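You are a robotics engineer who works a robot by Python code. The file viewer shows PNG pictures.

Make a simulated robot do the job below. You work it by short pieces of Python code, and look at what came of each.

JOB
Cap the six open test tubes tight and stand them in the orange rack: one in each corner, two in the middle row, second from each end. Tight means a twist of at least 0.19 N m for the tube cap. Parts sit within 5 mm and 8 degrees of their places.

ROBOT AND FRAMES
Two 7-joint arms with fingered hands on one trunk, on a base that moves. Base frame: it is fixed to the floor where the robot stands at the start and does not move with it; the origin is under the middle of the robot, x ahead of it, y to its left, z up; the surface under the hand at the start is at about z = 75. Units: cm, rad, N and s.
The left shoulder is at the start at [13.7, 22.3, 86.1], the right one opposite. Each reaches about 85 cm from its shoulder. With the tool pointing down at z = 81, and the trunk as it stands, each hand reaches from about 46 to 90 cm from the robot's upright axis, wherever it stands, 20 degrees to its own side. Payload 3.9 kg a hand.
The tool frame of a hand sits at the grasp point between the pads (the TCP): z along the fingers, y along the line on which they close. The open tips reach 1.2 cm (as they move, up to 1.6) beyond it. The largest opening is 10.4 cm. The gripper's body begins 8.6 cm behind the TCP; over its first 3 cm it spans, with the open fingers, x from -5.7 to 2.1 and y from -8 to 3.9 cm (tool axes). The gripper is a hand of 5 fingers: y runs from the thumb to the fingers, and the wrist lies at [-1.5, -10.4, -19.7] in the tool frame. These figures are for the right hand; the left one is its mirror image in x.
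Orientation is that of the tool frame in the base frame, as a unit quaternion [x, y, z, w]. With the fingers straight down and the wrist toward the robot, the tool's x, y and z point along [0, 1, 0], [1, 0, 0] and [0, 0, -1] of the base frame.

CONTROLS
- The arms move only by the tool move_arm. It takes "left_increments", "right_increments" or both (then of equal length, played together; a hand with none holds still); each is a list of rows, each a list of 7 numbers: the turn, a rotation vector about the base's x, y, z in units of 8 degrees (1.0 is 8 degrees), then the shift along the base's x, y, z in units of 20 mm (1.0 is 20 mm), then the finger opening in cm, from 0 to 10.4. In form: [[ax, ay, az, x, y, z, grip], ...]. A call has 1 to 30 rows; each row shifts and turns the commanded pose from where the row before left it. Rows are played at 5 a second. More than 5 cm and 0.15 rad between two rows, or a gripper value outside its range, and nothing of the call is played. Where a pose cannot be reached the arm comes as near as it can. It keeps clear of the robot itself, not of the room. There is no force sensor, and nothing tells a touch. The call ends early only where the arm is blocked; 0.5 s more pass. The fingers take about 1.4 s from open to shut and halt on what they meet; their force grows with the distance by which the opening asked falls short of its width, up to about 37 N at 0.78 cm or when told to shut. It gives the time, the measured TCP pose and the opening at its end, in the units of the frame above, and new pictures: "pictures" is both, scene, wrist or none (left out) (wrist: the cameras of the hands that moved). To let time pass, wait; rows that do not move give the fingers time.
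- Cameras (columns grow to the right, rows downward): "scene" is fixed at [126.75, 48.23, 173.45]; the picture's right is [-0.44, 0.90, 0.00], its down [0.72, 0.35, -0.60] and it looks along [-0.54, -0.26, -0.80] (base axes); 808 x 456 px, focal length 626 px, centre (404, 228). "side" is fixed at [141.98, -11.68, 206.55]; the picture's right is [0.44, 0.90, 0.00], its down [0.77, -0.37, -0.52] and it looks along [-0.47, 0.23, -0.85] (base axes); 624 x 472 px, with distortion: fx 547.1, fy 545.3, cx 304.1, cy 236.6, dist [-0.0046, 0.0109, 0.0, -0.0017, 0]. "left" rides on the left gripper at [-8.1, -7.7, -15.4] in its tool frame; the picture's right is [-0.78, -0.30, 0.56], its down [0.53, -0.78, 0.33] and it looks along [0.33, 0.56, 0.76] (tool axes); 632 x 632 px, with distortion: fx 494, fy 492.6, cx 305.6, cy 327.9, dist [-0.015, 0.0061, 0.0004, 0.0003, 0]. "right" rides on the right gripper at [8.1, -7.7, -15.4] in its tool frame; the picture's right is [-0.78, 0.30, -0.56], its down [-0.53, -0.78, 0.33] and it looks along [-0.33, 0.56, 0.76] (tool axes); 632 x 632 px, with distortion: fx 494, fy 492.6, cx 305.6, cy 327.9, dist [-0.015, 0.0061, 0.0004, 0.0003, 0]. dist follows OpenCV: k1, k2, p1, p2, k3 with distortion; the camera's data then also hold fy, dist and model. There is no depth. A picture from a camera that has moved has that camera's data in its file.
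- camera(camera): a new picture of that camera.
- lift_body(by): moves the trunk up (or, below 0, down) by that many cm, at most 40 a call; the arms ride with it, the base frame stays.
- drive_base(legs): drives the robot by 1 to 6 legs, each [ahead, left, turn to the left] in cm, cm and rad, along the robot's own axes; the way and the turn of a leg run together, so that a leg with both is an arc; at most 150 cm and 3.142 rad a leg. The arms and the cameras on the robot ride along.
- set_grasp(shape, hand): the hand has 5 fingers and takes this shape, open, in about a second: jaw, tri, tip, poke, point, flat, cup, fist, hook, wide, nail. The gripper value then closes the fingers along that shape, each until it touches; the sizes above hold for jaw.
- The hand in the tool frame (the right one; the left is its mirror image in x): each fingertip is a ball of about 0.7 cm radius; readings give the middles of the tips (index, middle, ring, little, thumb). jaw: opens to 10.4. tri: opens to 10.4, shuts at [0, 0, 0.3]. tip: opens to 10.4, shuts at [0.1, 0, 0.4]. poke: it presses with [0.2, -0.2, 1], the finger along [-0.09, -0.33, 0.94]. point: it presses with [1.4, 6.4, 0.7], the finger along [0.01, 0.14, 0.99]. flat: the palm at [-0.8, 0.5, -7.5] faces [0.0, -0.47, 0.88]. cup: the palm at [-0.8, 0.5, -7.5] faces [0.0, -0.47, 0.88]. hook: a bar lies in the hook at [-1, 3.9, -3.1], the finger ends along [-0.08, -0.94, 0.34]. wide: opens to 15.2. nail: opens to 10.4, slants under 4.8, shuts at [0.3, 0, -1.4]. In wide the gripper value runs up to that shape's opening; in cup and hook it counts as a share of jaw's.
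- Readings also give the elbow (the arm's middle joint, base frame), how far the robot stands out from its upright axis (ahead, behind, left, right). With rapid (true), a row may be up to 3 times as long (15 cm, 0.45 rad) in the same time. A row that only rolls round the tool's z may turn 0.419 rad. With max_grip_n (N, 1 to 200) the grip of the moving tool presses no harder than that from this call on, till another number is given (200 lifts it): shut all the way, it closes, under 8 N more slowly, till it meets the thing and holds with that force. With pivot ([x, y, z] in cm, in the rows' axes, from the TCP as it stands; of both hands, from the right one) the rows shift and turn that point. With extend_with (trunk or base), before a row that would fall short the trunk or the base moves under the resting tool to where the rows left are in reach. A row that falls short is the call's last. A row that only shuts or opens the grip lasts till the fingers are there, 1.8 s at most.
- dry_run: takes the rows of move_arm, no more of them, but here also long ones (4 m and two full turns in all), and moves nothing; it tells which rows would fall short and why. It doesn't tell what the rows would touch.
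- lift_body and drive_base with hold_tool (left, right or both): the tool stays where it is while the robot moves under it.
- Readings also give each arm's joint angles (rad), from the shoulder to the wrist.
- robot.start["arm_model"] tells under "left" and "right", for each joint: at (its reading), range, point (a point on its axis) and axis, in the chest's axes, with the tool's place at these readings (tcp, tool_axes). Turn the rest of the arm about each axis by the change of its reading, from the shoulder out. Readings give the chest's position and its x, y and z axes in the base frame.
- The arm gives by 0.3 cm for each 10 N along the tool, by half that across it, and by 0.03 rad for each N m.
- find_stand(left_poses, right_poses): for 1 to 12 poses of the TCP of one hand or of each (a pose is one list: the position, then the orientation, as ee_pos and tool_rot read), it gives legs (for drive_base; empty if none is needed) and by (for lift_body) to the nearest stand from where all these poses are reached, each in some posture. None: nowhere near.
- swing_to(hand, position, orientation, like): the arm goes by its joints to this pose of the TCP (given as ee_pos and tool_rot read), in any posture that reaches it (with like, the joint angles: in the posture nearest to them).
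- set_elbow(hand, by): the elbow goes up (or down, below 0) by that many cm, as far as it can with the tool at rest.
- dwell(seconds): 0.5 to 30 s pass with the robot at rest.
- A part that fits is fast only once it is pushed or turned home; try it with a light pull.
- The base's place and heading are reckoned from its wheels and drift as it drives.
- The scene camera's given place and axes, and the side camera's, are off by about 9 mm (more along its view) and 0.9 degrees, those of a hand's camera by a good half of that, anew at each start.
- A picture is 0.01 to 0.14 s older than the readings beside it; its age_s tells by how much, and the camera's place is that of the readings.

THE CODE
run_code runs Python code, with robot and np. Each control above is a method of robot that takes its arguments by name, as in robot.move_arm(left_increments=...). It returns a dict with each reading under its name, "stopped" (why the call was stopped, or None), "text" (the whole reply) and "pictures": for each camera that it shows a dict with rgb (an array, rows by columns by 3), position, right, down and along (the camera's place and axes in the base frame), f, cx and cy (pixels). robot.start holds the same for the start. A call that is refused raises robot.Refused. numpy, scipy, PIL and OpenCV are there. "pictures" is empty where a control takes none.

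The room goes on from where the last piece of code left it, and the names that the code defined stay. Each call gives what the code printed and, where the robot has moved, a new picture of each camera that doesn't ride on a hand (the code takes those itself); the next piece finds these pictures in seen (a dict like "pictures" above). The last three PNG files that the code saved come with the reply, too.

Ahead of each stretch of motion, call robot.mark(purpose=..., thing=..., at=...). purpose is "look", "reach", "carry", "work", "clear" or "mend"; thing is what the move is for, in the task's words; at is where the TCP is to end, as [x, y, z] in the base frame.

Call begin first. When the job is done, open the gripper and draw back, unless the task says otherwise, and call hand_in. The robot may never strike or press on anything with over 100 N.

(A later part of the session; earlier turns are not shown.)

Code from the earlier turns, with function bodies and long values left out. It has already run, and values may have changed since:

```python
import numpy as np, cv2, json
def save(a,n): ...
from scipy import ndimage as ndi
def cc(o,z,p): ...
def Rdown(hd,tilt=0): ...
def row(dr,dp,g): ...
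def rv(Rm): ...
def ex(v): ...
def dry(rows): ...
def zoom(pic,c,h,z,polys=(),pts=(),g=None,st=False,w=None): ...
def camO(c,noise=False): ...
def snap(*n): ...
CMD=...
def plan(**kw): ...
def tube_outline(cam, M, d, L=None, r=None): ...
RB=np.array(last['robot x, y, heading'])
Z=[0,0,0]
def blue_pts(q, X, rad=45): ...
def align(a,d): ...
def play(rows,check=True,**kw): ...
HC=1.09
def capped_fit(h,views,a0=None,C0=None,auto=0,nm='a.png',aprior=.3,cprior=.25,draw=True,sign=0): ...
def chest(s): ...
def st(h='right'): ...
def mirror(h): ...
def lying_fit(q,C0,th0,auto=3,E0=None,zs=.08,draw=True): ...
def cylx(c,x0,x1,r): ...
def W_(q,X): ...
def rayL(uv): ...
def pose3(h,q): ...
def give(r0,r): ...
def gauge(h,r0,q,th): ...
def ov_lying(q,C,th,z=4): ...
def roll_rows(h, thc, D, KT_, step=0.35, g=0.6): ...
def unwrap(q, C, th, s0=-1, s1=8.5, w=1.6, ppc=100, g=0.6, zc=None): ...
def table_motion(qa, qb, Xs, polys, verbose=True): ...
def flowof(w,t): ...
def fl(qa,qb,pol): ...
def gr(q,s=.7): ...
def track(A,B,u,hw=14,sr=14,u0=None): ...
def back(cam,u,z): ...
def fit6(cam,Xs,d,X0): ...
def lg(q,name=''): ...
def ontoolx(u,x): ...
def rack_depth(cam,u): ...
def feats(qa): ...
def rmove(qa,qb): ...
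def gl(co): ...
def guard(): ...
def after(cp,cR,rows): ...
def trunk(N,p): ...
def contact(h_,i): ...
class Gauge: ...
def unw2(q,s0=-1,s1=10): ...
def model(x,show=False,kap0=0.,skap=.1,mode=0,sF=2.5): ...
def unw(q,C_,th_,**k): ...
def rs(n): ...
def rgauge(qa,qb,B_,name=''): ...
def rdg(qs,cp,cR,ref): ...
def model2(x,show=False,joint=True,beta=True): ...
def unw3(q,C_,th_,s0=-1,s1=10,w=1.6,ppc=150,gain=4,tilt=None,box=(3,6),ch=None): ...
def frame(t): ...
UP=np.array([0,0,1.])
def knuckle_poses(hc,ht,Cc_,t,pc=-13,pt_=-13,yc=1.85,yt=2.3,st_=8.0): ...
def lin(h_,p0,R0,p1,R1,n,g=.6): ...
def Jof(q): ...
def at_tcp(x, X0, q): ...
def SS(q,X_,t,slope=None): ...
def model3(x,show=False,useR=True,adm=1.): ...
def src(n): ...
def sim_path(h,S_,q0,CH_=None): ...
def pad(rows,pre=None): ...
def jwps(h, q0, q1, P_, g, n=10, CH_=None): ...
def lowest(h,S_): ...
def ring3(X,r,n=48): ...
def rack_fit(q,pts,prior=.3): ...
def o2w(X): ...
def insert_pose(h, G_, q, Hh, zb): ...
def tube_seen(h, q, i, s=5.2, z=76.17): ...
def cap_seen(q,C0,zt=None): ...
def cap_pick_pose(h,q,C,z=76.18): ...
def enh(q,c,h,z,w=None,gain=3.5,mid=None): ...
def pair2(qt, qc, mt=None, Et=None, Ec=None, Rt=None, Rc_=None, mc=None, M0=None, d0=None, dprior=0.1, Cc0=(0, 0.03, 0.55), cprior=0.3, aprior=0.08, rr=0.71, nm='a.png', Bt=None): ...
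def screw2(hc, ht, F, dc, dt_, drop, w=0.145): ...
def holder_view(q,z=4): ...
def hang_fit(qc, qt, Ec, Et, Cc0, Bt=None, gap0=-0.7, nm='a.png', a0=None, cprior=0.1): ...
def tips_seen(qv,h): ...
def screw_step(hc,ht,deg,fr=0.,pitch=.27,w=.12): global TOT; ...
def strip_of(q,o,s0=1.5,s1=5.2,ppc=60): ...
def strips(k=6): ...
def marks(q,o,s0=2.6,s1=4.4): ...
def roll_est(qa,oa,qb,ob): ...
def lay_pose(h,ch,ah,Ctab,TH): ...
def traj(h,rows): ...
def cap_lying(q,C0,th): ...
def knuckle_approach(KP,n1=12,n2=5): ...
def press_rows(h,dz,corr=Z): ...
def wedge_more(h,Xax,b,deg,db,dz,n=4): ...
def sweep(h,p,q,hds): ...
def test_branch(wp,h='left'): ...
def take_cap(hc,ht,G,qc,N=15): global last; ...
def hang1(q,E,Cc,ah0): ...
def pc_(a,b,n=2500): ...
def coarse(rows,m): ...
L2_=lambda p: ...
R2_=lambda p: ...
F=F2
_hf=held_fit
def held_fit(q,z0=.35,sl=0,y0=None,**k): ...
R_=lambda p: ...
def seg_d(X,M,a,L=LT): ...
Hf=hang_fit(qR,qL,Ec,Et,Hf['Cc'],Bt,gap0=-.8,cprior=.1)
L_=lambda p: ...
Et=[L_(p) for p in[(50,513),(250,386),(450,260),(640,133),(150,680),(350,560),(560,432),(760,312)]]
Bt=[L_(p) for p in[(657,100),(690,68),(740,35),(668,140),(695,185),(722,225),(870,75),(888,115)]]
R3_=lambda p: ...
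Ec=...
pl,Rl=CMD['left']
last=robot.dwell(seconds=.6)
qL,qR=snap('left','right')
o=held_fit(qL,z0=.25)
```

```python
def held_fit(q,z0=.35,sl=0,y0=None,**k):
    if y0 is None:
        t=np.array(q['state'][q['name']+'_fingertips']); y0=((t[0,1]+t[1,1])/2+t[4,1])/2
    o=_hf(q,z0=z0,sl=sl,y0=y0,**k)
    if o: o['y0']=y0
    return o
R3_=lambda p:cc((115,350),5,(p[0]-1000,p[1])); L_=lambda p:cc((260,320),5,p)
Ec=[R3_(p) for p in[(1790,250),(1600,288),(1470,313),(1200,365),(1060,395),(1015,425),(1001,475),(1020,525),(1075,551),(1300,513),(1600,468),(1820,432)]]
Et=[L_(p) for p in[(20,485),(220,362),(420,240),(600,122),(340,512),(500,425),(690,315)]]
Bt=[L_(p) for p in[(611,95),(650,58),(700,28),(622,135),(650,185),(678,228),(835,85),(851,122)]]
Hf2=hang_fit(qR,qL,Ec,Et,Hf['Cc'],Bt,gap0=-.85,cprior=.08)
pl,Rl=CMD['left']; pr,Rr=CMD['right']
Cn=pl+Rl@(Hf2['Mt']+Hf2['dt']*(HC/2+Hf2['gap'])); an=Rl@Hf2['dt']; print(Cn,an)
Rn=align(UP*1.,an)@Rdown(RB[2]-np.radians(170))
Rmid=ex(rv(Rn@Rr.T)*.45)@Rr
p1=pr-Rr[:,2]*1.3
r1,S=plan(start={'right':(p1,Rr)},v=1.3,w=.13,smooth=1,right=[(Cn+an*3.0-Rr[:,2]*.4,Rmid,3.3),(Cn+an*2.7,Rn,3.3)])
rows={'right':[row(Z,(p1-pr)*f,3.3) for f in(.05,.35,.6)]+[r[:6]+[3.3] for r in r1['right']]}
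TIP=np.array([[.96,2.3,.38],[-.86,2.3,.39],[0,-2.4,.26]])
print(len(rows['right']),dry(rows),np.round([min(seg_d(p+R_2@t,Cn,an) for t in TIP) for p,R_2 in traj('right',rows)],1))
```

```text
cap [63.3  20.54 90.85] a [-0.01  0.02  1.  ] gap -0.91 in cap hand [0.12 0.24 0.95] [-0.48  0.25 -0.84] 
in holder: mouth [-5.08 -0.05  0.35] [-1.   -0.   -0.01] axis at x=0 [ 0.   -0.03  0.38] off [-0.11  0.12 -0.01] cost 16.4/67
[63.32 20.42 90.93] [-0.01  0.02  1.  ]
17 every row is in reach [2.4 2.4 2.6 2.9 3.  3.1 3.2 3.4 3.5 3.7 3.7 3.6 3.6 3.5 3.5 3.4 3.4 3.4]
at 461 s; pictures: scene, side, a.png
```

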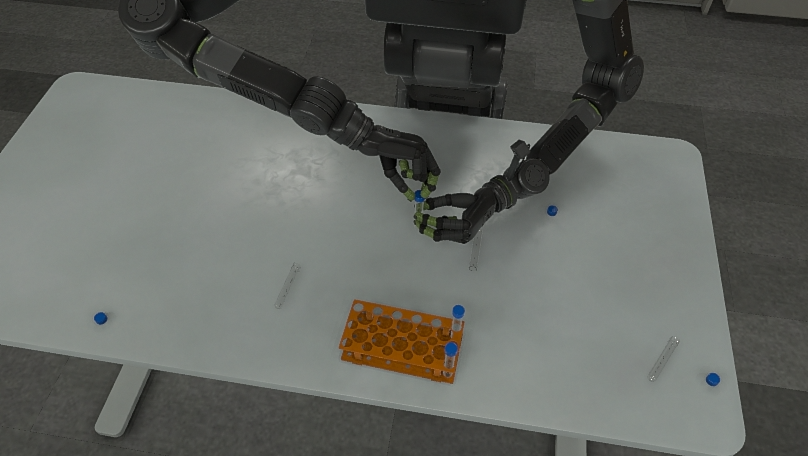

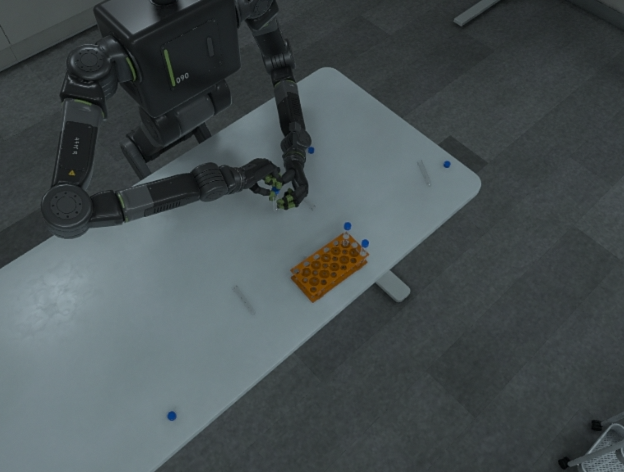

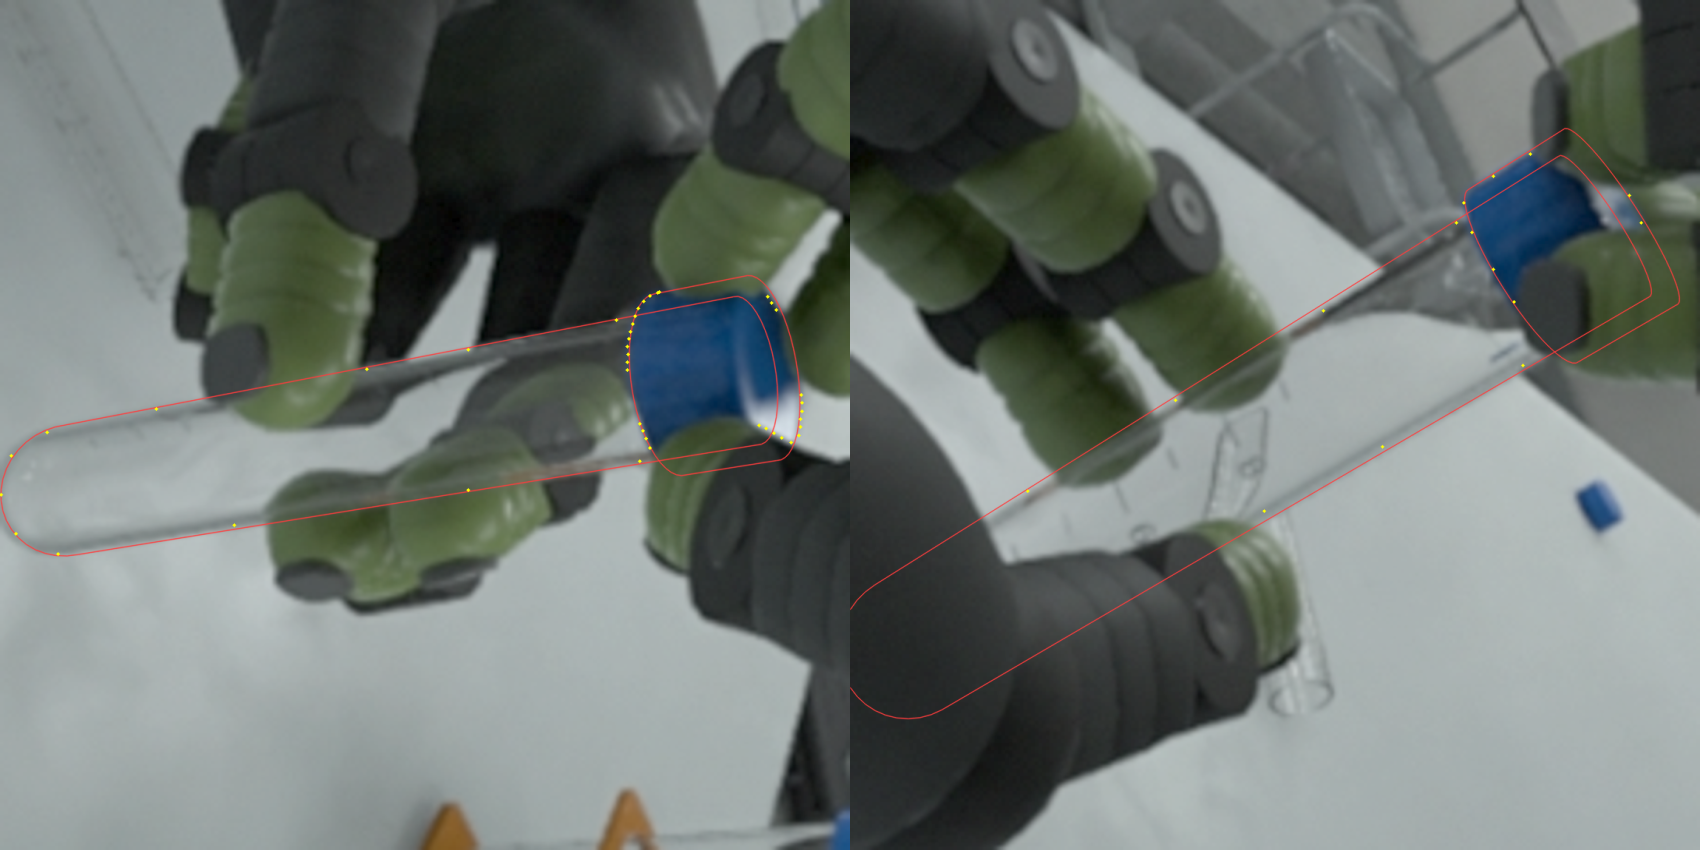

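```python
robot.mark(purpose='mend',thing='third cap: grip it anew, level',at=[float(v) for v in Cn+an*.5])
play(rows,free=False); st('left'); st('right')
qL,qR=snap('left','right'); o=held_fit(qL,z0=.3); print(o['z'],o['sl'],last['right_joint angles'])
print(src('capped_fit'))
G=capped_fit('left',[(qL,None),(qR,None)],a0=[1,0,0],C0=[-4.72,-.05,.35],cprior=.3,aprior=.05,auto=2)
```

```text
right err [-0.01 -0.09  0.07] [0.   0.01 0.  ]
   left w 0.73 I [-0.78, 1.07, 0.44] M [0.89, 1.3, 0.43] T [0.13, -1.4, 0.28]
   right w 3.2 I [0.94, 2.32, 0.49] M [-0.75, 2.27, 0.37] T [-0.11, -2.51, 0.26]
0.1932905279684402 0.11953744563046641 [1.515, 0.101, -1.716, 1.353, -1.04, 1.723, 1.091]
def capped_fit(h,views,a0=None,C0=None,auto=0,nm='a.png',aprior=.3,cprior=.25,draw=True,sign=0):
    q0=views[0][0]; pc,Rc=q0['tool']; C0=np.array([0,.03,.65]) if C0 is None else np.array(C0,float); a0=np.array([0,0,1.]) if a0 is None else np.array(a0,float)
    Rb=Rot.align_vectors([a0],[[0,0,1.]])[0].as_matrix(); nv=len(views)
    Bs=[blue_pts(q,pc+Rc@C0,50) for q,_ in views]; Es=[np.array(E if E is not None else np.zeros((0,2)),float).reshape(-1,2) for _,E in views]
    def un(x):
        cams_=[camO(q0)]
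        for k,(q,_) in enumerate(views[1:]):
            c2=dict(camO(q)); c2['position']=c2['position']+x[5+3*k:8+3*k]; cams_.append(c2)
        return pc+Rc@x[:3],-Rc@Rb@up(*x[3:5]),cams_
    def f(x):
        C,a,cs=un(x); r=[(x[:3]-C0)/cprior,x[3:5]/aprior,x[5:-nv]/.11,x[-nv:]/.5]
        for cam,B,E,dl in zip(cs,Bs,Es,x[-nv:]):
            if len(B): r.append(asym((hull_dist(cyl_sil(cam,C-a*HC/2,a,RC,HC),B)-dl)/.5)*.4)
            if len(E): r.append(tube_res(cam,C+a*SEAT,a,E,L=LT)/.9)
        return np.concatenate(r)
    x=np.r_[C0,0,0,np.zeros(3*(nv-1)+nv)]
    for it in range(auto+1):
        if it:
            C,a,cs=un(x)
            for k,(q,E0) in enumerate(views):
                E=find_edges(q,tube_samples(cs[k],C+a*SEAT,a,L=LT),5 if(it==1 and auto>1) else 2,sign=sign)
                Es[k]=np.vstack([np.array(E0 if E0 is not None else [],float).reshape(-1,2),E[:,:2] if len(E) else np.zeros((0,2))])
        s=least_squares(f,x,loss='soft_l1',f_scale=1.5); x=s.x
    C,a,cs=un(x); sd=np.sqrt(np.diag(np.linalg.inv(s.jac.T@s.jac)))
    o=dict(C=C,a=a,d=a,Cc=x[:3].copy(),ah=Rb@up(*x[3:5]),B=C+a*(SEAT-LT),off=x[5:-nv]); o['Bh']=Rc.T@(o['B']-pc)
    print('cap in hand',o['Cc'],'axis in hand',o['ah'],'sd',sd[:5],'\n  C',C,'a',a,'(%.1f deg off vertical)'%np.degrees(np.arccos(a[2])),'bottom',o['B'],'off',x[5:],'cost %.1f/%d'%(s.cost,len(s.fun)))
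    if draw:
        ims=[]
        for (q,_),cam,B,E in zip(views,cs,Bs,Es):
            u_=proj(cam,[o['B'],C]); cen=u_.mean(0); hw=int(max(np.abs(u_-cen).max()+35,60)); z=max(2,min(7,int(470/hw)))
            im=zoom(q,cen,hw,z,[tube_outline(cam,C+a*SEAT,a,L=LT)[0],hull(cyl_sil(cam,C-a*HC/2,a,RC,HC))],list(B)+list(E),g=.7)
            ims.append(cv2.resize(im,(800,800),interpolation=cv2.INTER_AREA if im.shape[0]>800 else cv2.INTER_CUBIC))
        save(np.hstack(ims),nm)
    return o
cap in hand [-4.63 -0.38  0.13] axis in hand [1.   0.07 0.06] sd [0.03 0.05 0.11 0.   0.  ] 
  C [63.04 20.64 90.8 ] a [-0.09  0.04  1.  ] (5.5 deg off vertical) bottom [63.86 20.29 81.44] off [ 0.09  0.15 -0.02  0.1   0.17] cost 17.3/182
at 466 s; pictures: scene, side, a.png
```

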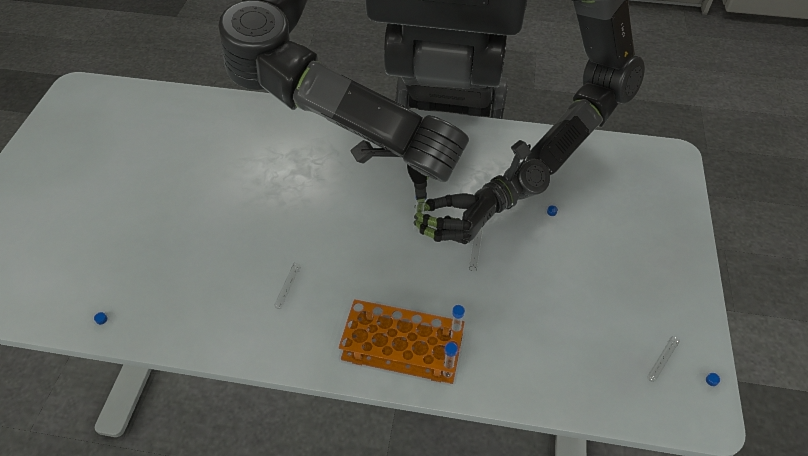

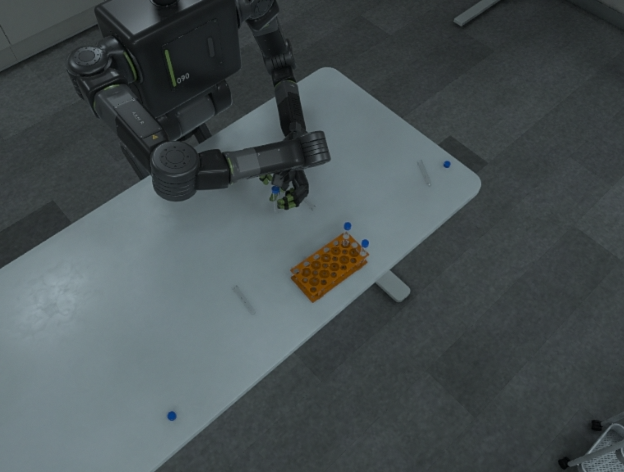

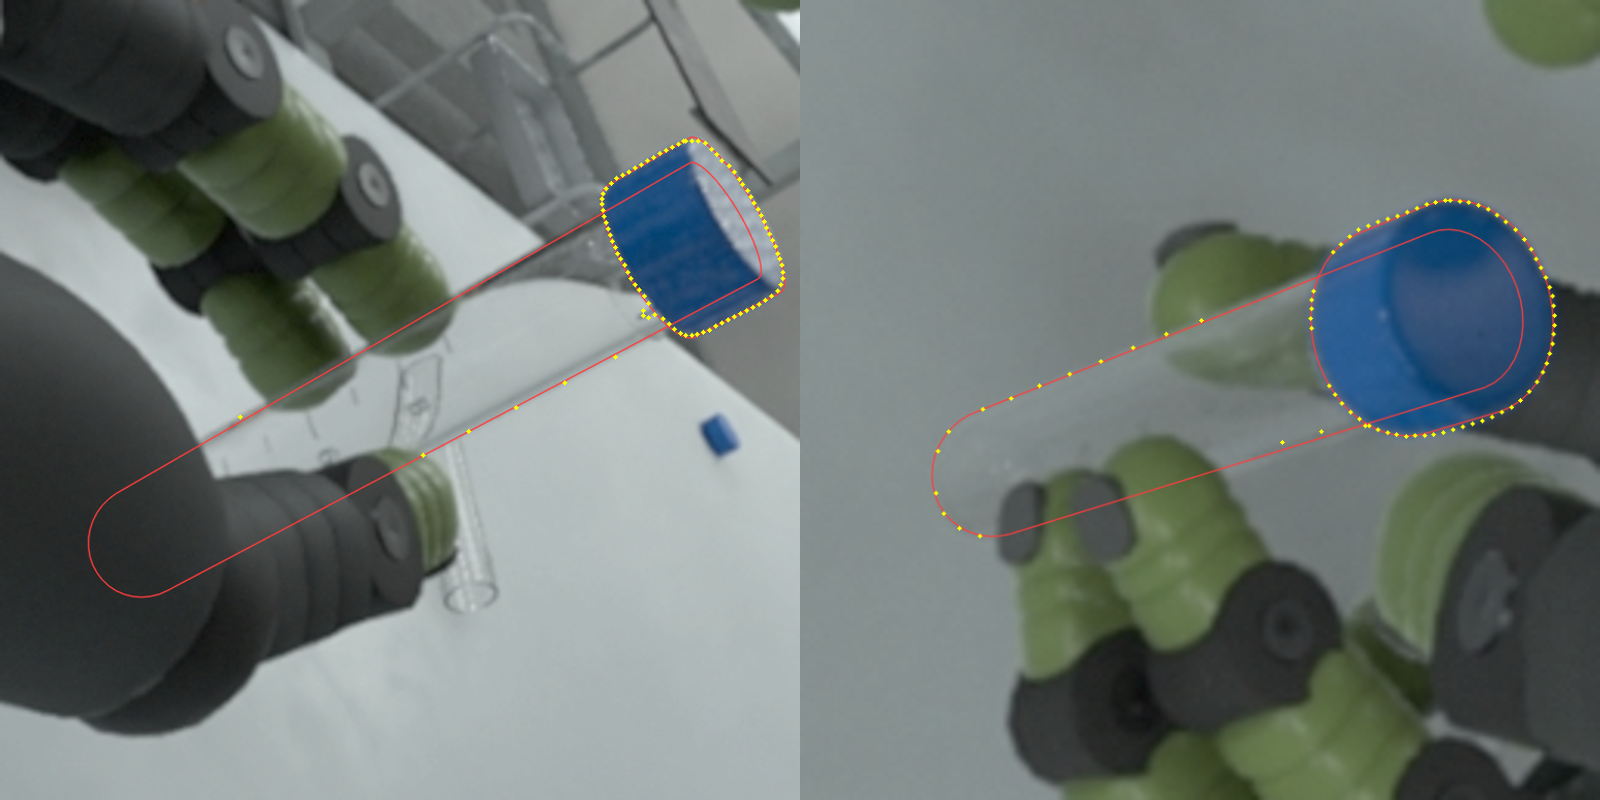

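```python
def take_cap(hc,ht,G,qc,zc=.4,purpose='reach',thing='cap of the capped test tube'):
    pl,Rl=CMD[hc]; R2=align(-Rl[:,2],G['a'])@Rl
    tp=pl+(G['C']-R2@np.array([0,.06,zc])-(qc['tool'][0]+G['off']))
    robot.mark(purpose=purpose,thing=thing,at=[float(v) for v in tp])
    rows,S=plan(v=1.1,smooth=1,**{hc:[(tp+G['a']*1.6,R2,3.2),(tp,R2,3.0)]}); play(rows,free=False)
    qc,qt=snap(hc,ht); G2=capped_fit(ht,[(qt,None),(qc,None)],a0=G['ah'],C0=G['Cc'],cprior=.15,aprior=.05,auto=1)
    p_,R_=qc['tool']; c=R_.T@(G2['C']-p_-G2['off']); print('cap in the taking hand',c,R_.T@G2['a']); return c,G2
c,G2=take_cap('right','left',G,qR,zc=.45,purpose='mend',thing='third cap: grip it anew, level')
```

```text
right err [-0.26 -0.21 -0.04] [ 0. -0.  0.]
cap in hand [-4.6  -0.29  0.16] axis in hand [0.99 0.11 0.11] sd [0.03 0.05 0.09 0.01 0.01] 
  C [63.13 20.65 90.77] a [-0.15  0.06  0.99] (9.5 deg off vertical) bottom [64.55 20.04 81.5 ] off [-0.01  0.18 -0.01  1.97  0.25] cost 32.6/171
cap in the taking hand [ 0.15 -0.29  0.41] [-0.05  0.05 -1.  ]
at 468 s; pictures: scene, side, a.png
```

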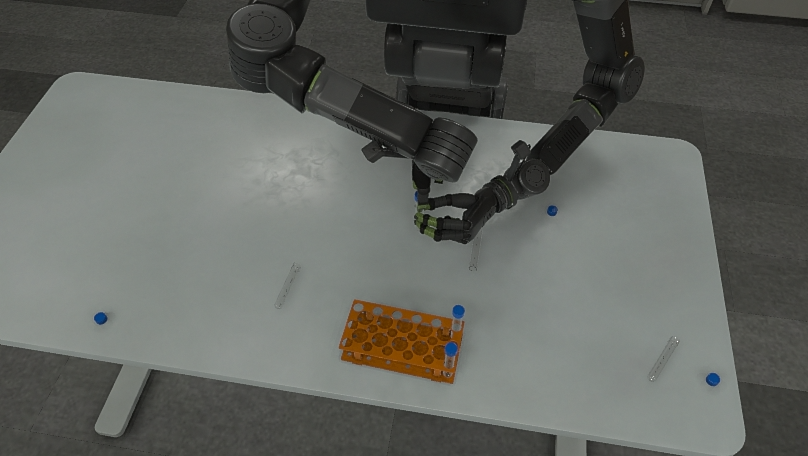

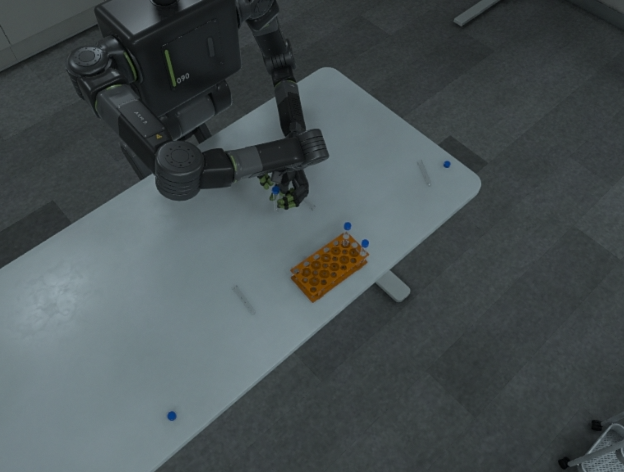

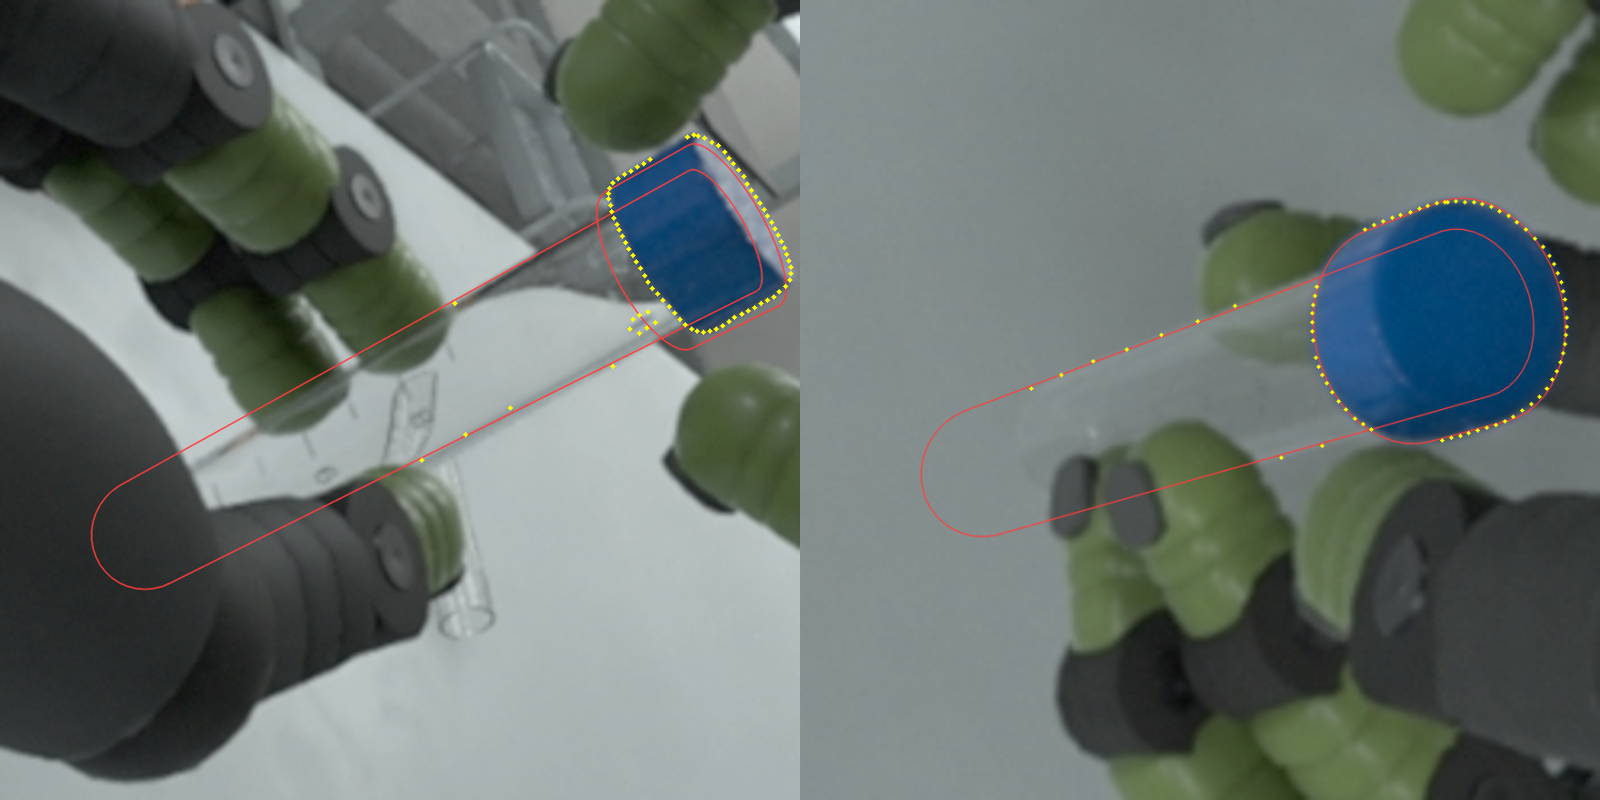

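```python
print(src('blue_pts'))
_bp=blue_pts
def blue_pts(q,X,*a,**k):
    B=np.array(_bp(q,X,*a,**k))
    if len(B)<5: return B
    im=q['rgb'].astype(int); m=((im[...,2]-im[...,0])>25).astype(np.uint8); m=cv2.morphologyEx(m,cv2.MORPH_OPEN,cv2.getStructuringElement(cv2.MORPH_ELLIPSE,(7,7)))
    m2=((im[...,2]-im[...,0])>8).astype(np.uint8)
    D=ndi.distance_transform_edt(1-m); d=D[np.clip(B[:,1].astype(int),0,631),np.clip(B[:,0].astype(int),0,631)]
    n,lab,stt,_=cv2.connectedComponentsWithStats(((im[...,2]-im[...,0])>25).astype(np.uint8))
    small=np.isin(lab,[i for i in range(1,n) if stt[i,4]<60]); Ds=ndi.distance_transform_edt(~small) if small.any() else D*0+99
    ds=Ds[np.clip(B[:,1].astype(int),0,631),np.clip(B[:,0].astype(int),0,631)]
    return B[~((ds<4)&(d>2.5))]
qL,qR=snap('left','right')
G2=capped_fit('left',[(qL,None),(qR,None)],a0=G['ah'],C0=G['Cc'],cprior=.15,aprior=.03,auto=2)
p_,R_2=qR['tool']; print('cap in the taking hand',R_2.T@(G2['C']-p_-G2['off']),R_2.T@G2['a']); st('left'); st('right')
o=held_fit(qL,z0=.3,sl=.1); print(o['z'],o['sl'],o['y0']); print(qR['tool'][0]-CMD['right'][0])
```

```text
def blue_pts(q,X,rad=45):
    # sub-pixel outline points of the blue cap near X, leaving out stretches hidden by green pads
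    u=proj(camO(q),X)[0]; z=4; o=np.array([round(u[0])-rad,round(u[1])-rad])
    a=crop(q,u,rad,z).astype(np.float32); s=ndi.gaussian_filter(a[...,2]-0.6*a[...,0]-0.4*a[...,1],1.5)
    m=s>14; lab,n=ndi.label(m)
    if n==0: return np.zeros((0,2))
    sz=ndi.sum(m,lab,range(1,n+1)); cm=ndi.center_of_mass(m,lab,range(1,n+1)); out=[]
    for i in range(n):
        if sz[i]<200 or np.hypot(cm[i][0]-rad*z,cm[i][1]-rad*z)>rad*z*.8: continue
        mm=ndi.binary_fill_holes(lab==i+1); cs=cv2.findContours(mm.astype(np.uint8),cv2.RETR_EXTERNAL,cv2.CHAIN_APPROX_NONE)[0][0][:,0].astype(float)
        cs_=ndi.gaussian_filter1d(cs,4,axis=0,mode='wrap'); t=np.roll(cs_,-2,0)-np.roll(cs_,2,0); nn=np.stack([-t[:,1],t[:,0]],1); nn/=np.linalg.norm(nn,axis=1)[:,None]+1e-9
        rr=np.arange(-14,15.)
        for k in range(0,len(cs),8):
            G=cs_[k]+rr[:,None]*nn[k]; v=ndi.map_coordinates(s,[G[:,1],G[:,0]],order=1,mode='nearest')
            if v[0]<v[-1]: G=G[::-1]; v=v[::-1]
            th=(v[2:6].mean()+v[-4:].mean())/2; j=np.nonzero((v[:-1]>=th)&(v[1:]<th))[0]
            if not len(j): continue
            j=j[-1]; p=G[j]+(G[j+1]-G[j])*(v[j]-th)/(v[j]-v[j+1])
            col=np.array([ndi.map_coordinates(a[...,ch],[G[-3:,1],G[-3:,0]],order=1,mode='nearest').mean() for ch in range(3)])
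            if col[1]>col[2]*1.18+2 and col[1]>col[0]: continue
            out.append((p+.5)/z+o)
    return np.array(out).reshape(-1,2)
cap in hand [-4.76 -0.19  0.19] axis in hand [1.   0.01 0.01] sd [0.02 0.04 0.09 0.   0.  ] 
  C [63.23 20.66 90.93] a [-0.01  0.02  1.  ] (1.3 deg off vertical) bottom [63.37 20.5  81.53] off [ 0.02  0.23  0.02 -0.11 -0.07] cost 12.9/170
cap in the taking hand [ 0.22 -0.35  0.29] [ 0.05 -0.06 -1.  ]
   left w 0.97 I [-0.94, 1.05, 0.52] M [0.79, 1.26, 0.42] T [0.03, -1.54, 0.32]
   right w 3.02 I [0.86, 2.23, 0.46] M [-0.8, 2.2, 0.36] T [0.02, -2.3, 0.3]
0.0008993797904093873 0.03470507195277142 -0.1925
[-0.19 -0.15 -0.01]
at 468 s; pictures: a.png
```

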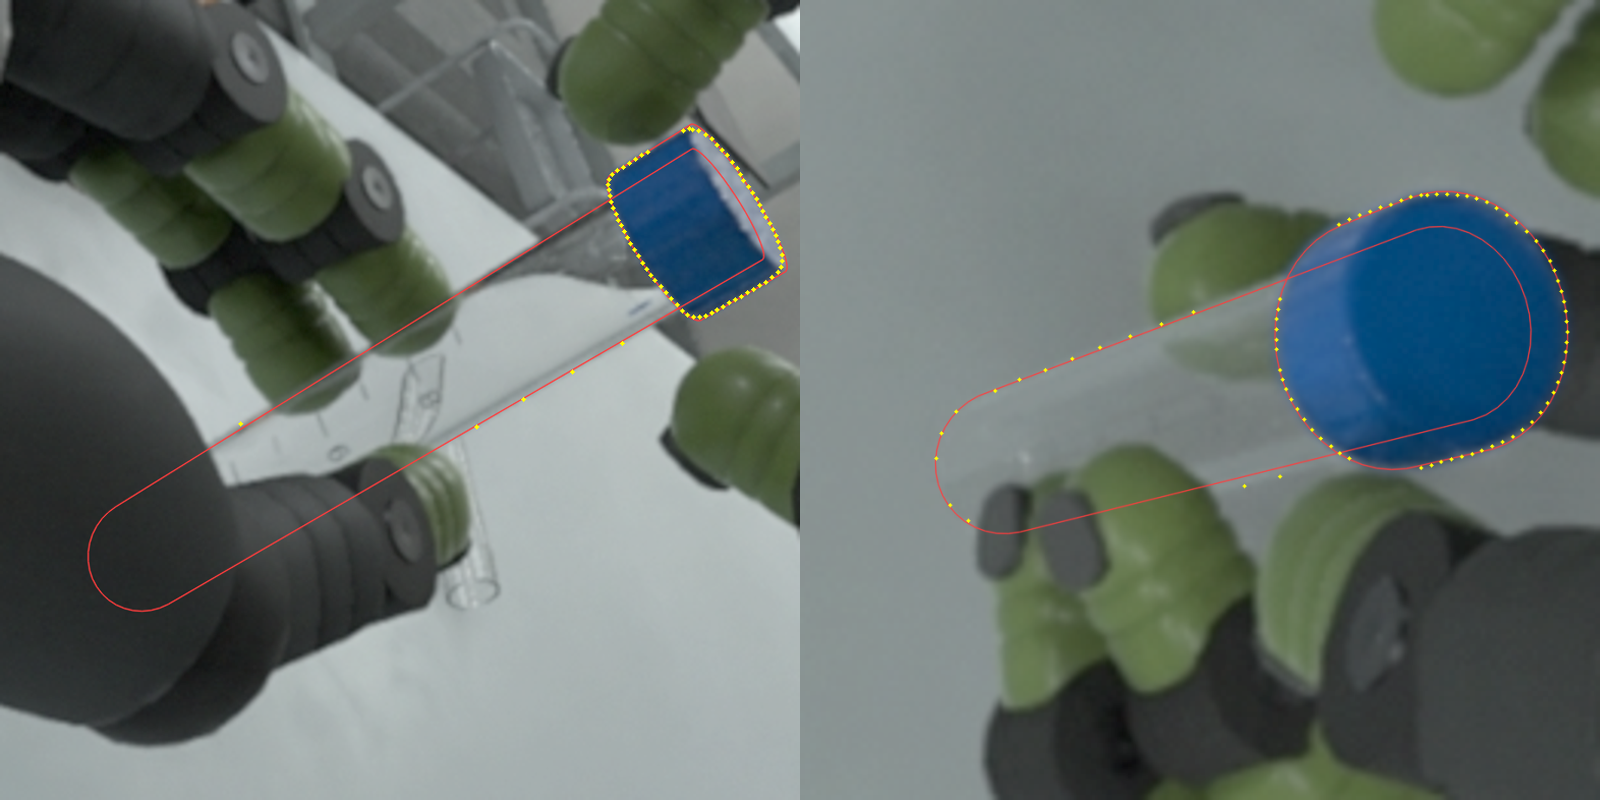

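```python
def recentre(hc,ht,G2,qc,zc=.45,g=2.7):
    pl,Rl=CMD[hc]; R2=align(-qc['tool'][1][:,2],G2['a'])@Rl
    tp=pl+(G2['C']-R2@np.array([0,.06,zc])-(qc['tool'][0]+G2['off']))
    play({hc:lin(hc,pl,Rl,tp,R2,2,g)},free=False)
    qc,qt=snap(hc,ht); G3=capped_fit(ht,[(qt,None),(qc,None)],a0=G2['ah'],C0=G2['Cc'],cprior=.15,aprior=.03,auto=2)
    p_,R_=qc['tool']; c=R_.T@(G3['C']-p_-G3['off']); print('cap in the taking hand',c,R_.T@G3['a']); return c,G3
c,G3=recentre('right','left',G2,qR)
```

```text
right err [ 0.   -0.15  0.07] [0.01 0.01 0.  ]
cap in hand [-4.75 -0.21  0.21] axis in hand [1.   0.01 0.01] sd [0.02 0.04 0.08 0.   0.  ] 
  C [63.23 20.63 90.92] a [-0.02  0.01  1.  ] (1.3 deg off vertical) bottom [63.41 20.51 81.53] off [ 0.01  0.14 -0.02  0.02  0.07] cost 8.3/157
cap in the taking hand [-0.11  0.23  0.56] [-0.01  0.01 -1.  ]
at 469 s; pictures: scene, side, a.png
```

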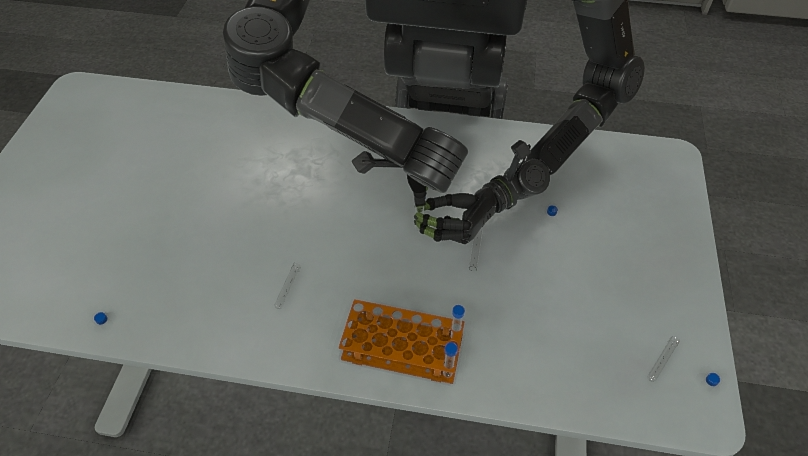

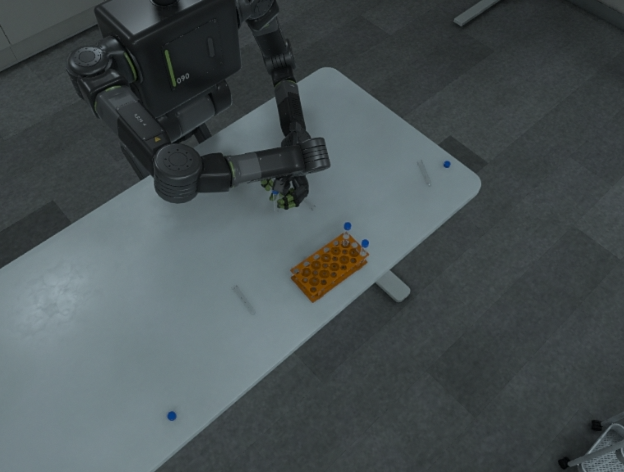

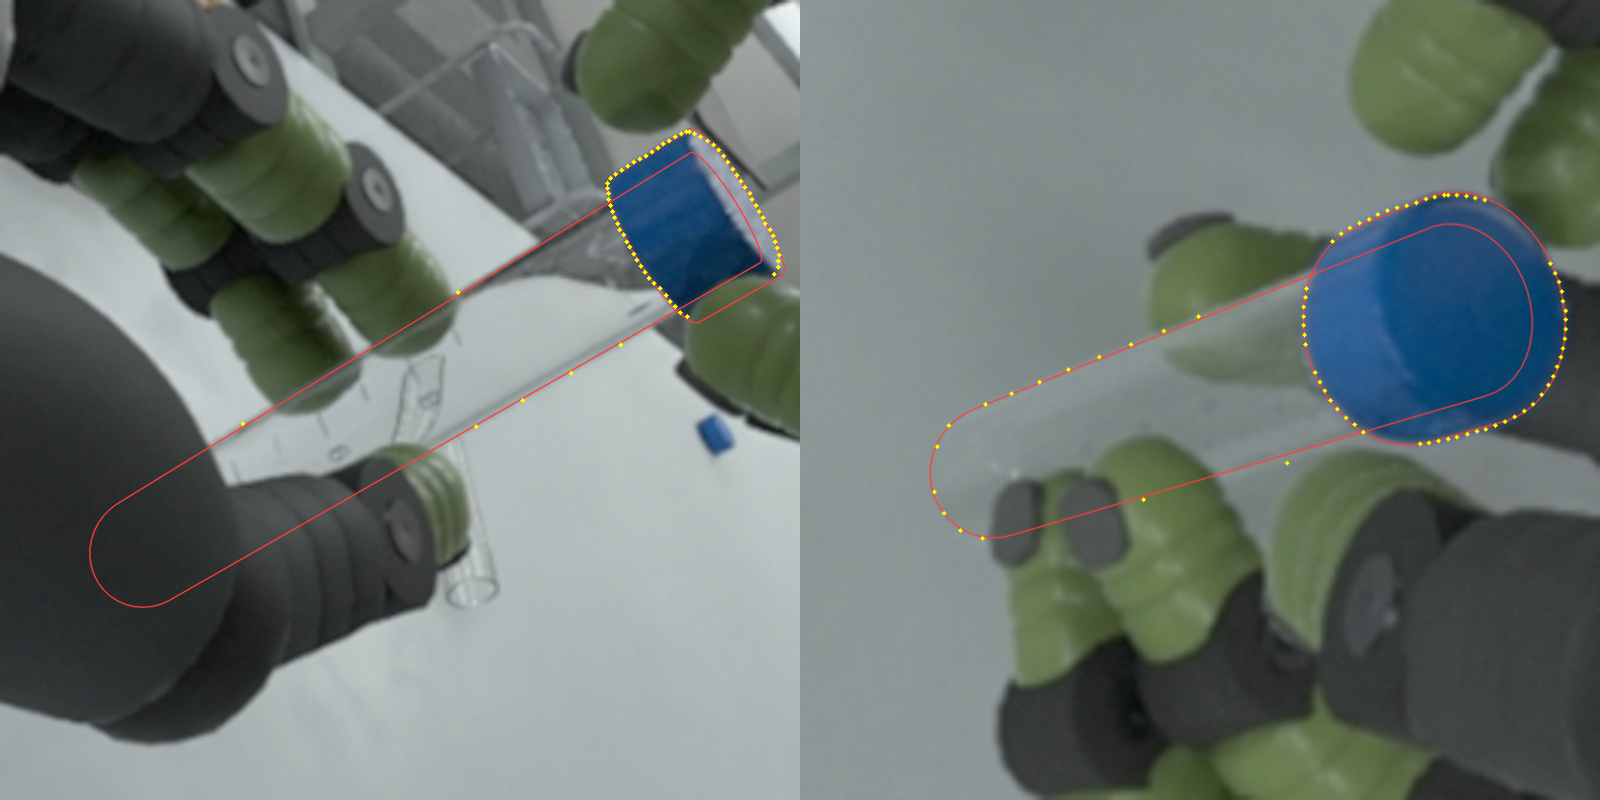

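```python
play({'right':[row(Z,Z,0)]},free=False,max_grip_n=13); last=robot.dwell(seconds=.5); st('left'); st('right')
qL,qR=snap('left','right'); o=held_fit(qL,z0=.1,sl=.03); print(o['z'],o['sl'])
G4_=capped_fit('right',[(qR,None),(qL,None)],a0=[0,0,1],C0=[-.05,.15,.56],cprior=.15,aprior=.04,auto=2)
F=dict(F); F['d']=G4_['a']; F['Cc']=np.array([-.02,.1,.58]); F['Mt']=o['Mt']; F['dt']=o['dt']
robot.mark(purpose='work',thing='screw the third cap on',at=[float(v) for v in CMD['right'][0]])
TOT=0; QH=[qL]; HO=[o]
if -.3<o['z']<.5:
    screw_step('right','left',18,w=.1); print(roll_est(QH[0],HO[0],QH[-1],HO[-1]))
    save(strips(),'b.png')
```

```text
right err [-0.04 -0.15  0.05] [0.01 0.   0.  ]
   left w 0.91 I [-0.82, 1.09, 0.47] M [0.84, 1.24, 0.47] T [0.03, -1.54, 0.32]
   right w 1.22 I [0.9, 1.1, 0.34] M [-0.9, 1.32, 0.37] T [-0.02, -1.42, 0.26]
0.03467956999566777 -0.008193324932188982
cap in hand [-0.15  0.14  0.52] axis in hand [0.02 0.01 1.  ] sd [0.04 0.04 0.07 0.   0.  ] 
  C [63.26 20.57 90.94] a [-0.01  0.03  1.  ] (1.9 deg off vertical) bottom [63.4  20.28 81.54] off [-0.02 -0.12  0.01 -0.01  0.09] cost 5.6/95
   right err [-0.1  -0.06 -0.  ] [0. 0. 0.]
18 z 0.00 slope 0.01 tips [[1.14, 0.55], [1.15, 0.49], [-1.45, 0.32]] q [-1.021, 1.539, 1.311]
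(np.float64(-1.5), np.float64(0.9594681459150605))
at 472 s; pictures: scene, side, a.png, b.png
```

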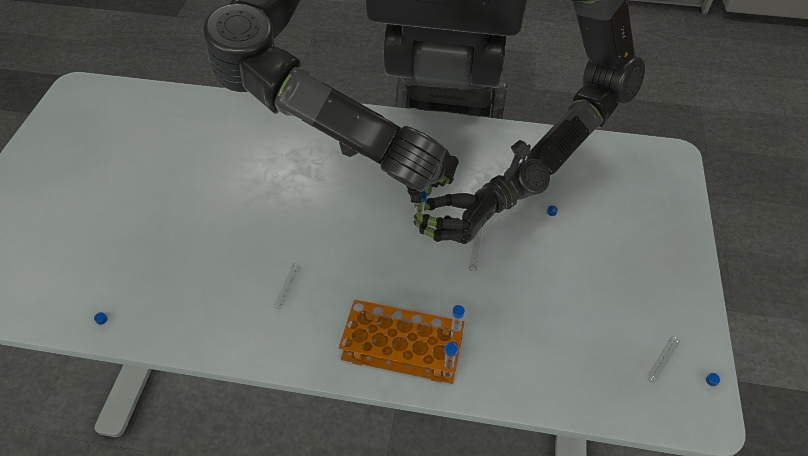

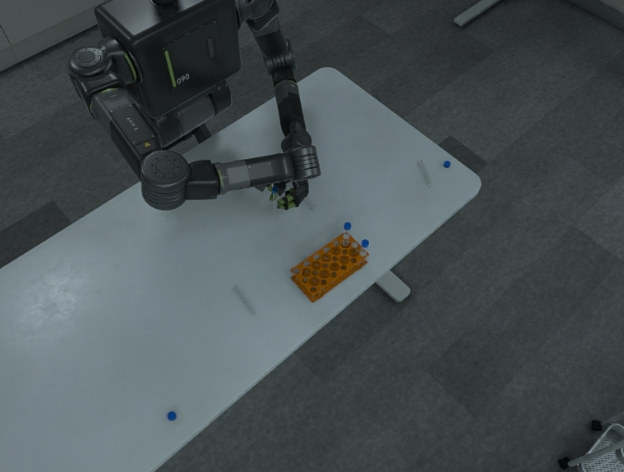

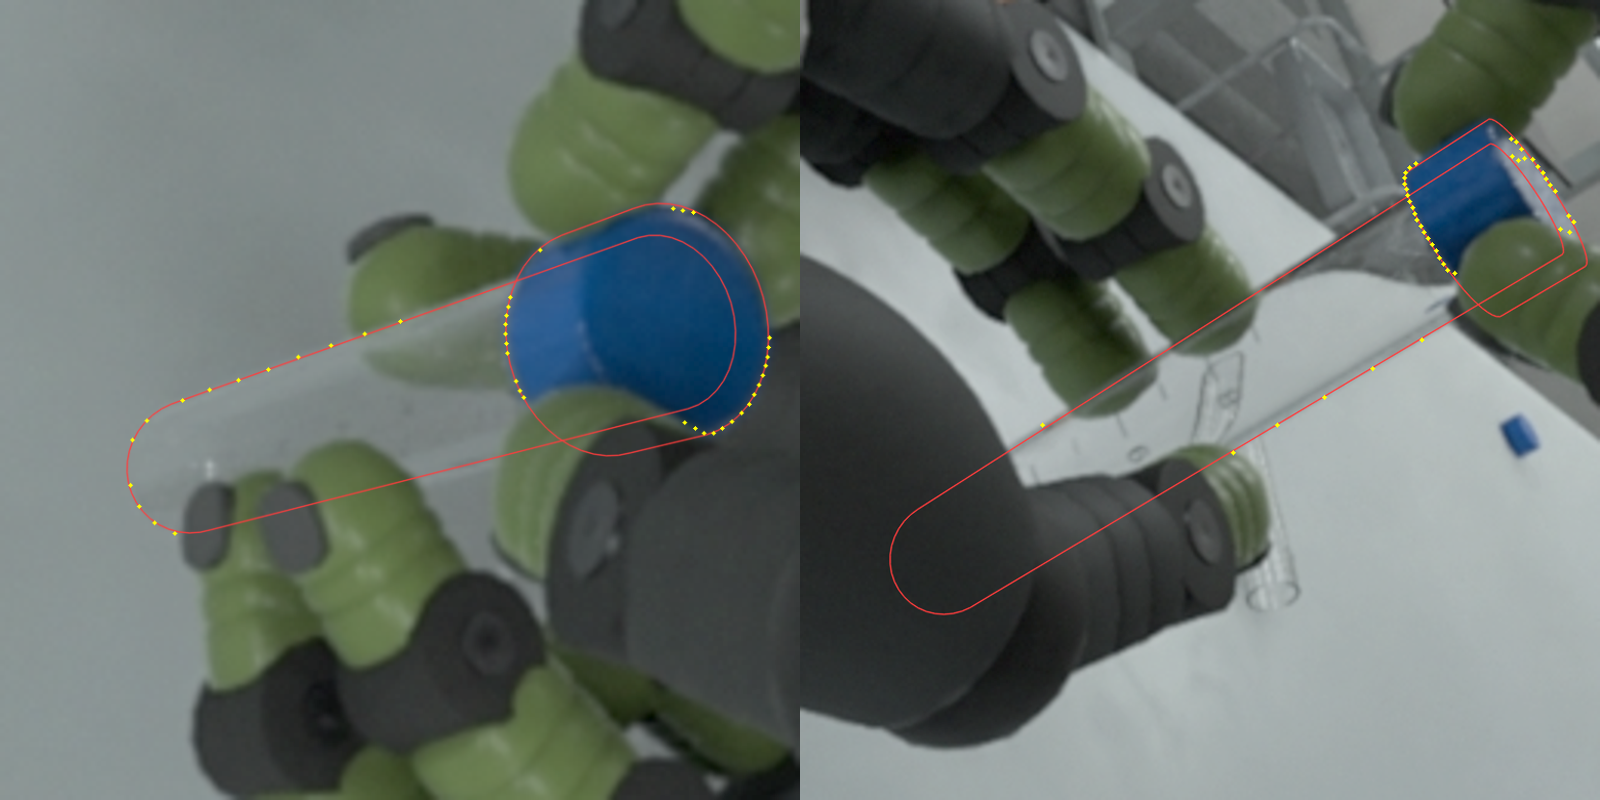

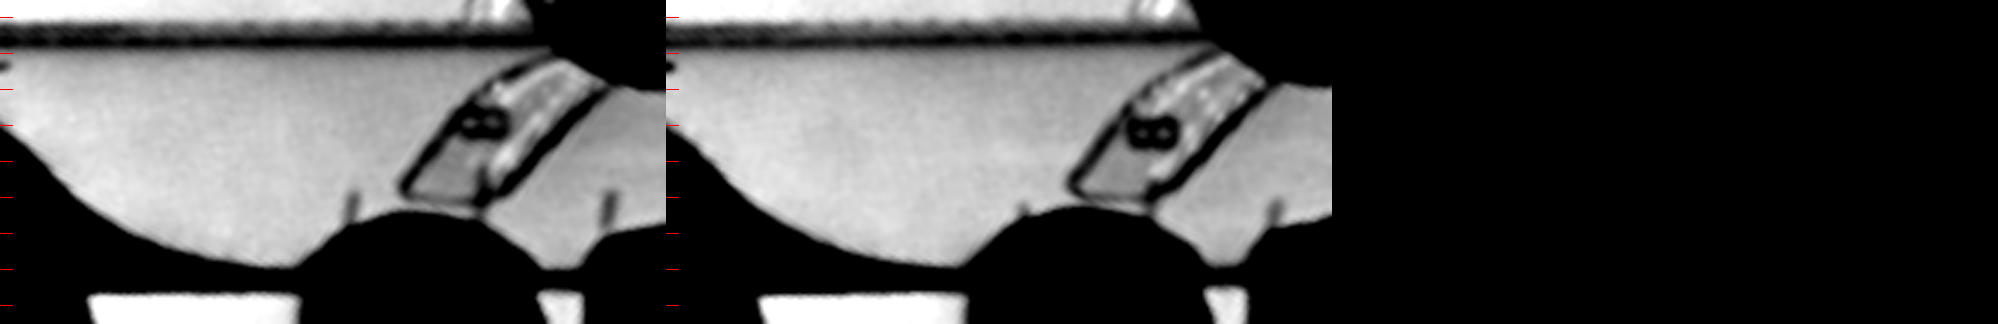

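```python
screw_step('right','left',20,w=.1); save(strips(),'b.png')
```

```text
right err [-0.12 -0.21  0.01] [ 0.  0. -0.]
38 z 0.02 slope -0.00 tips [[1.15, 0.48], [1.2, 0.4], [-1.45, 0.32]] q [-1.023, 1.333, 1.599]
at 474 s; pictures: scene, side, b.png
```

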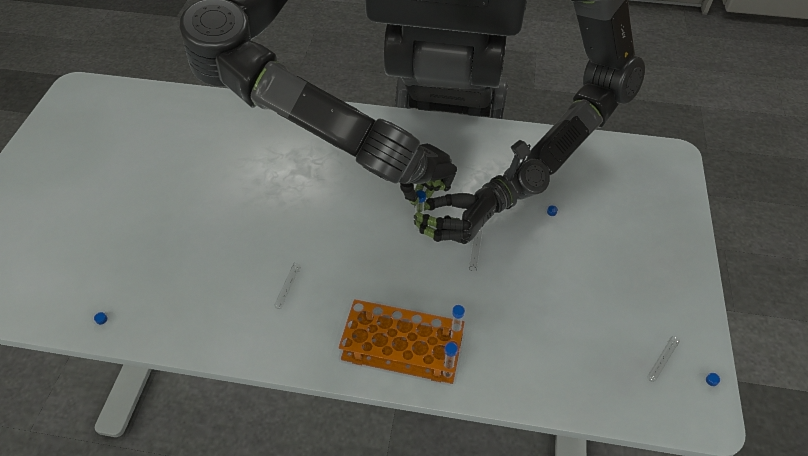

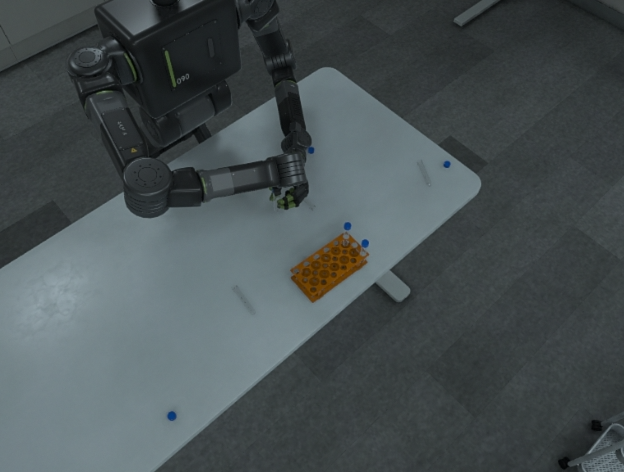

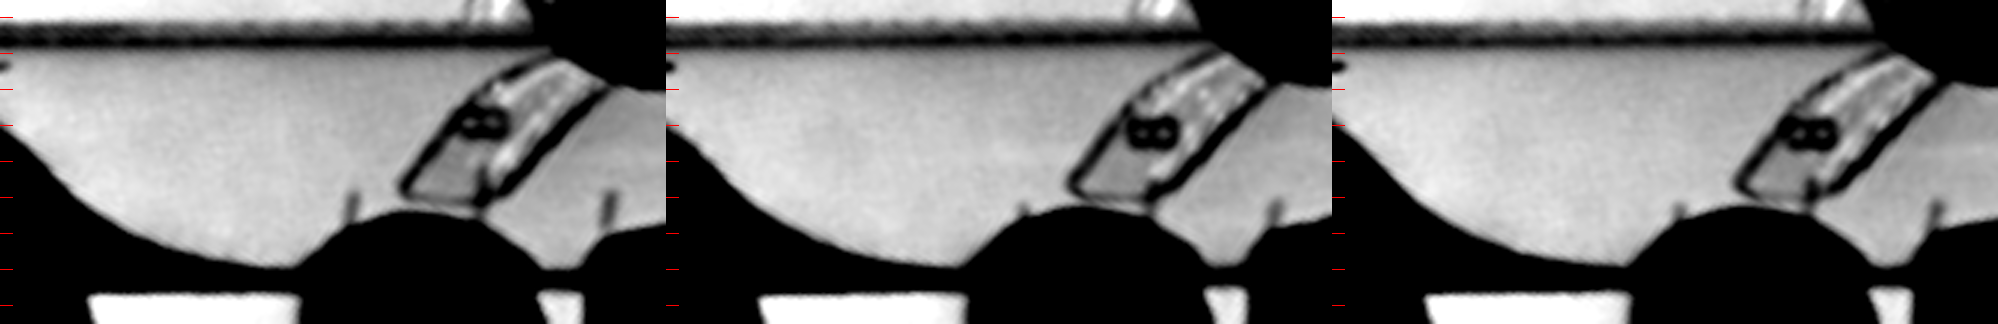

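```python
screw_step('right','left',55,w=.12); save(strips(),'b.png')
```

```text
right err [-0.11 -0.26  0.11] [ 0. -0.  0.]
93 z 0.02 slope 0.01 tips [[1.15, 0.48], [1.2, 0.4], [-1.45, 0.32]] q [-1.424, 0.67, 2.719]
at 476 s; pictures: scene, side, b.png
```

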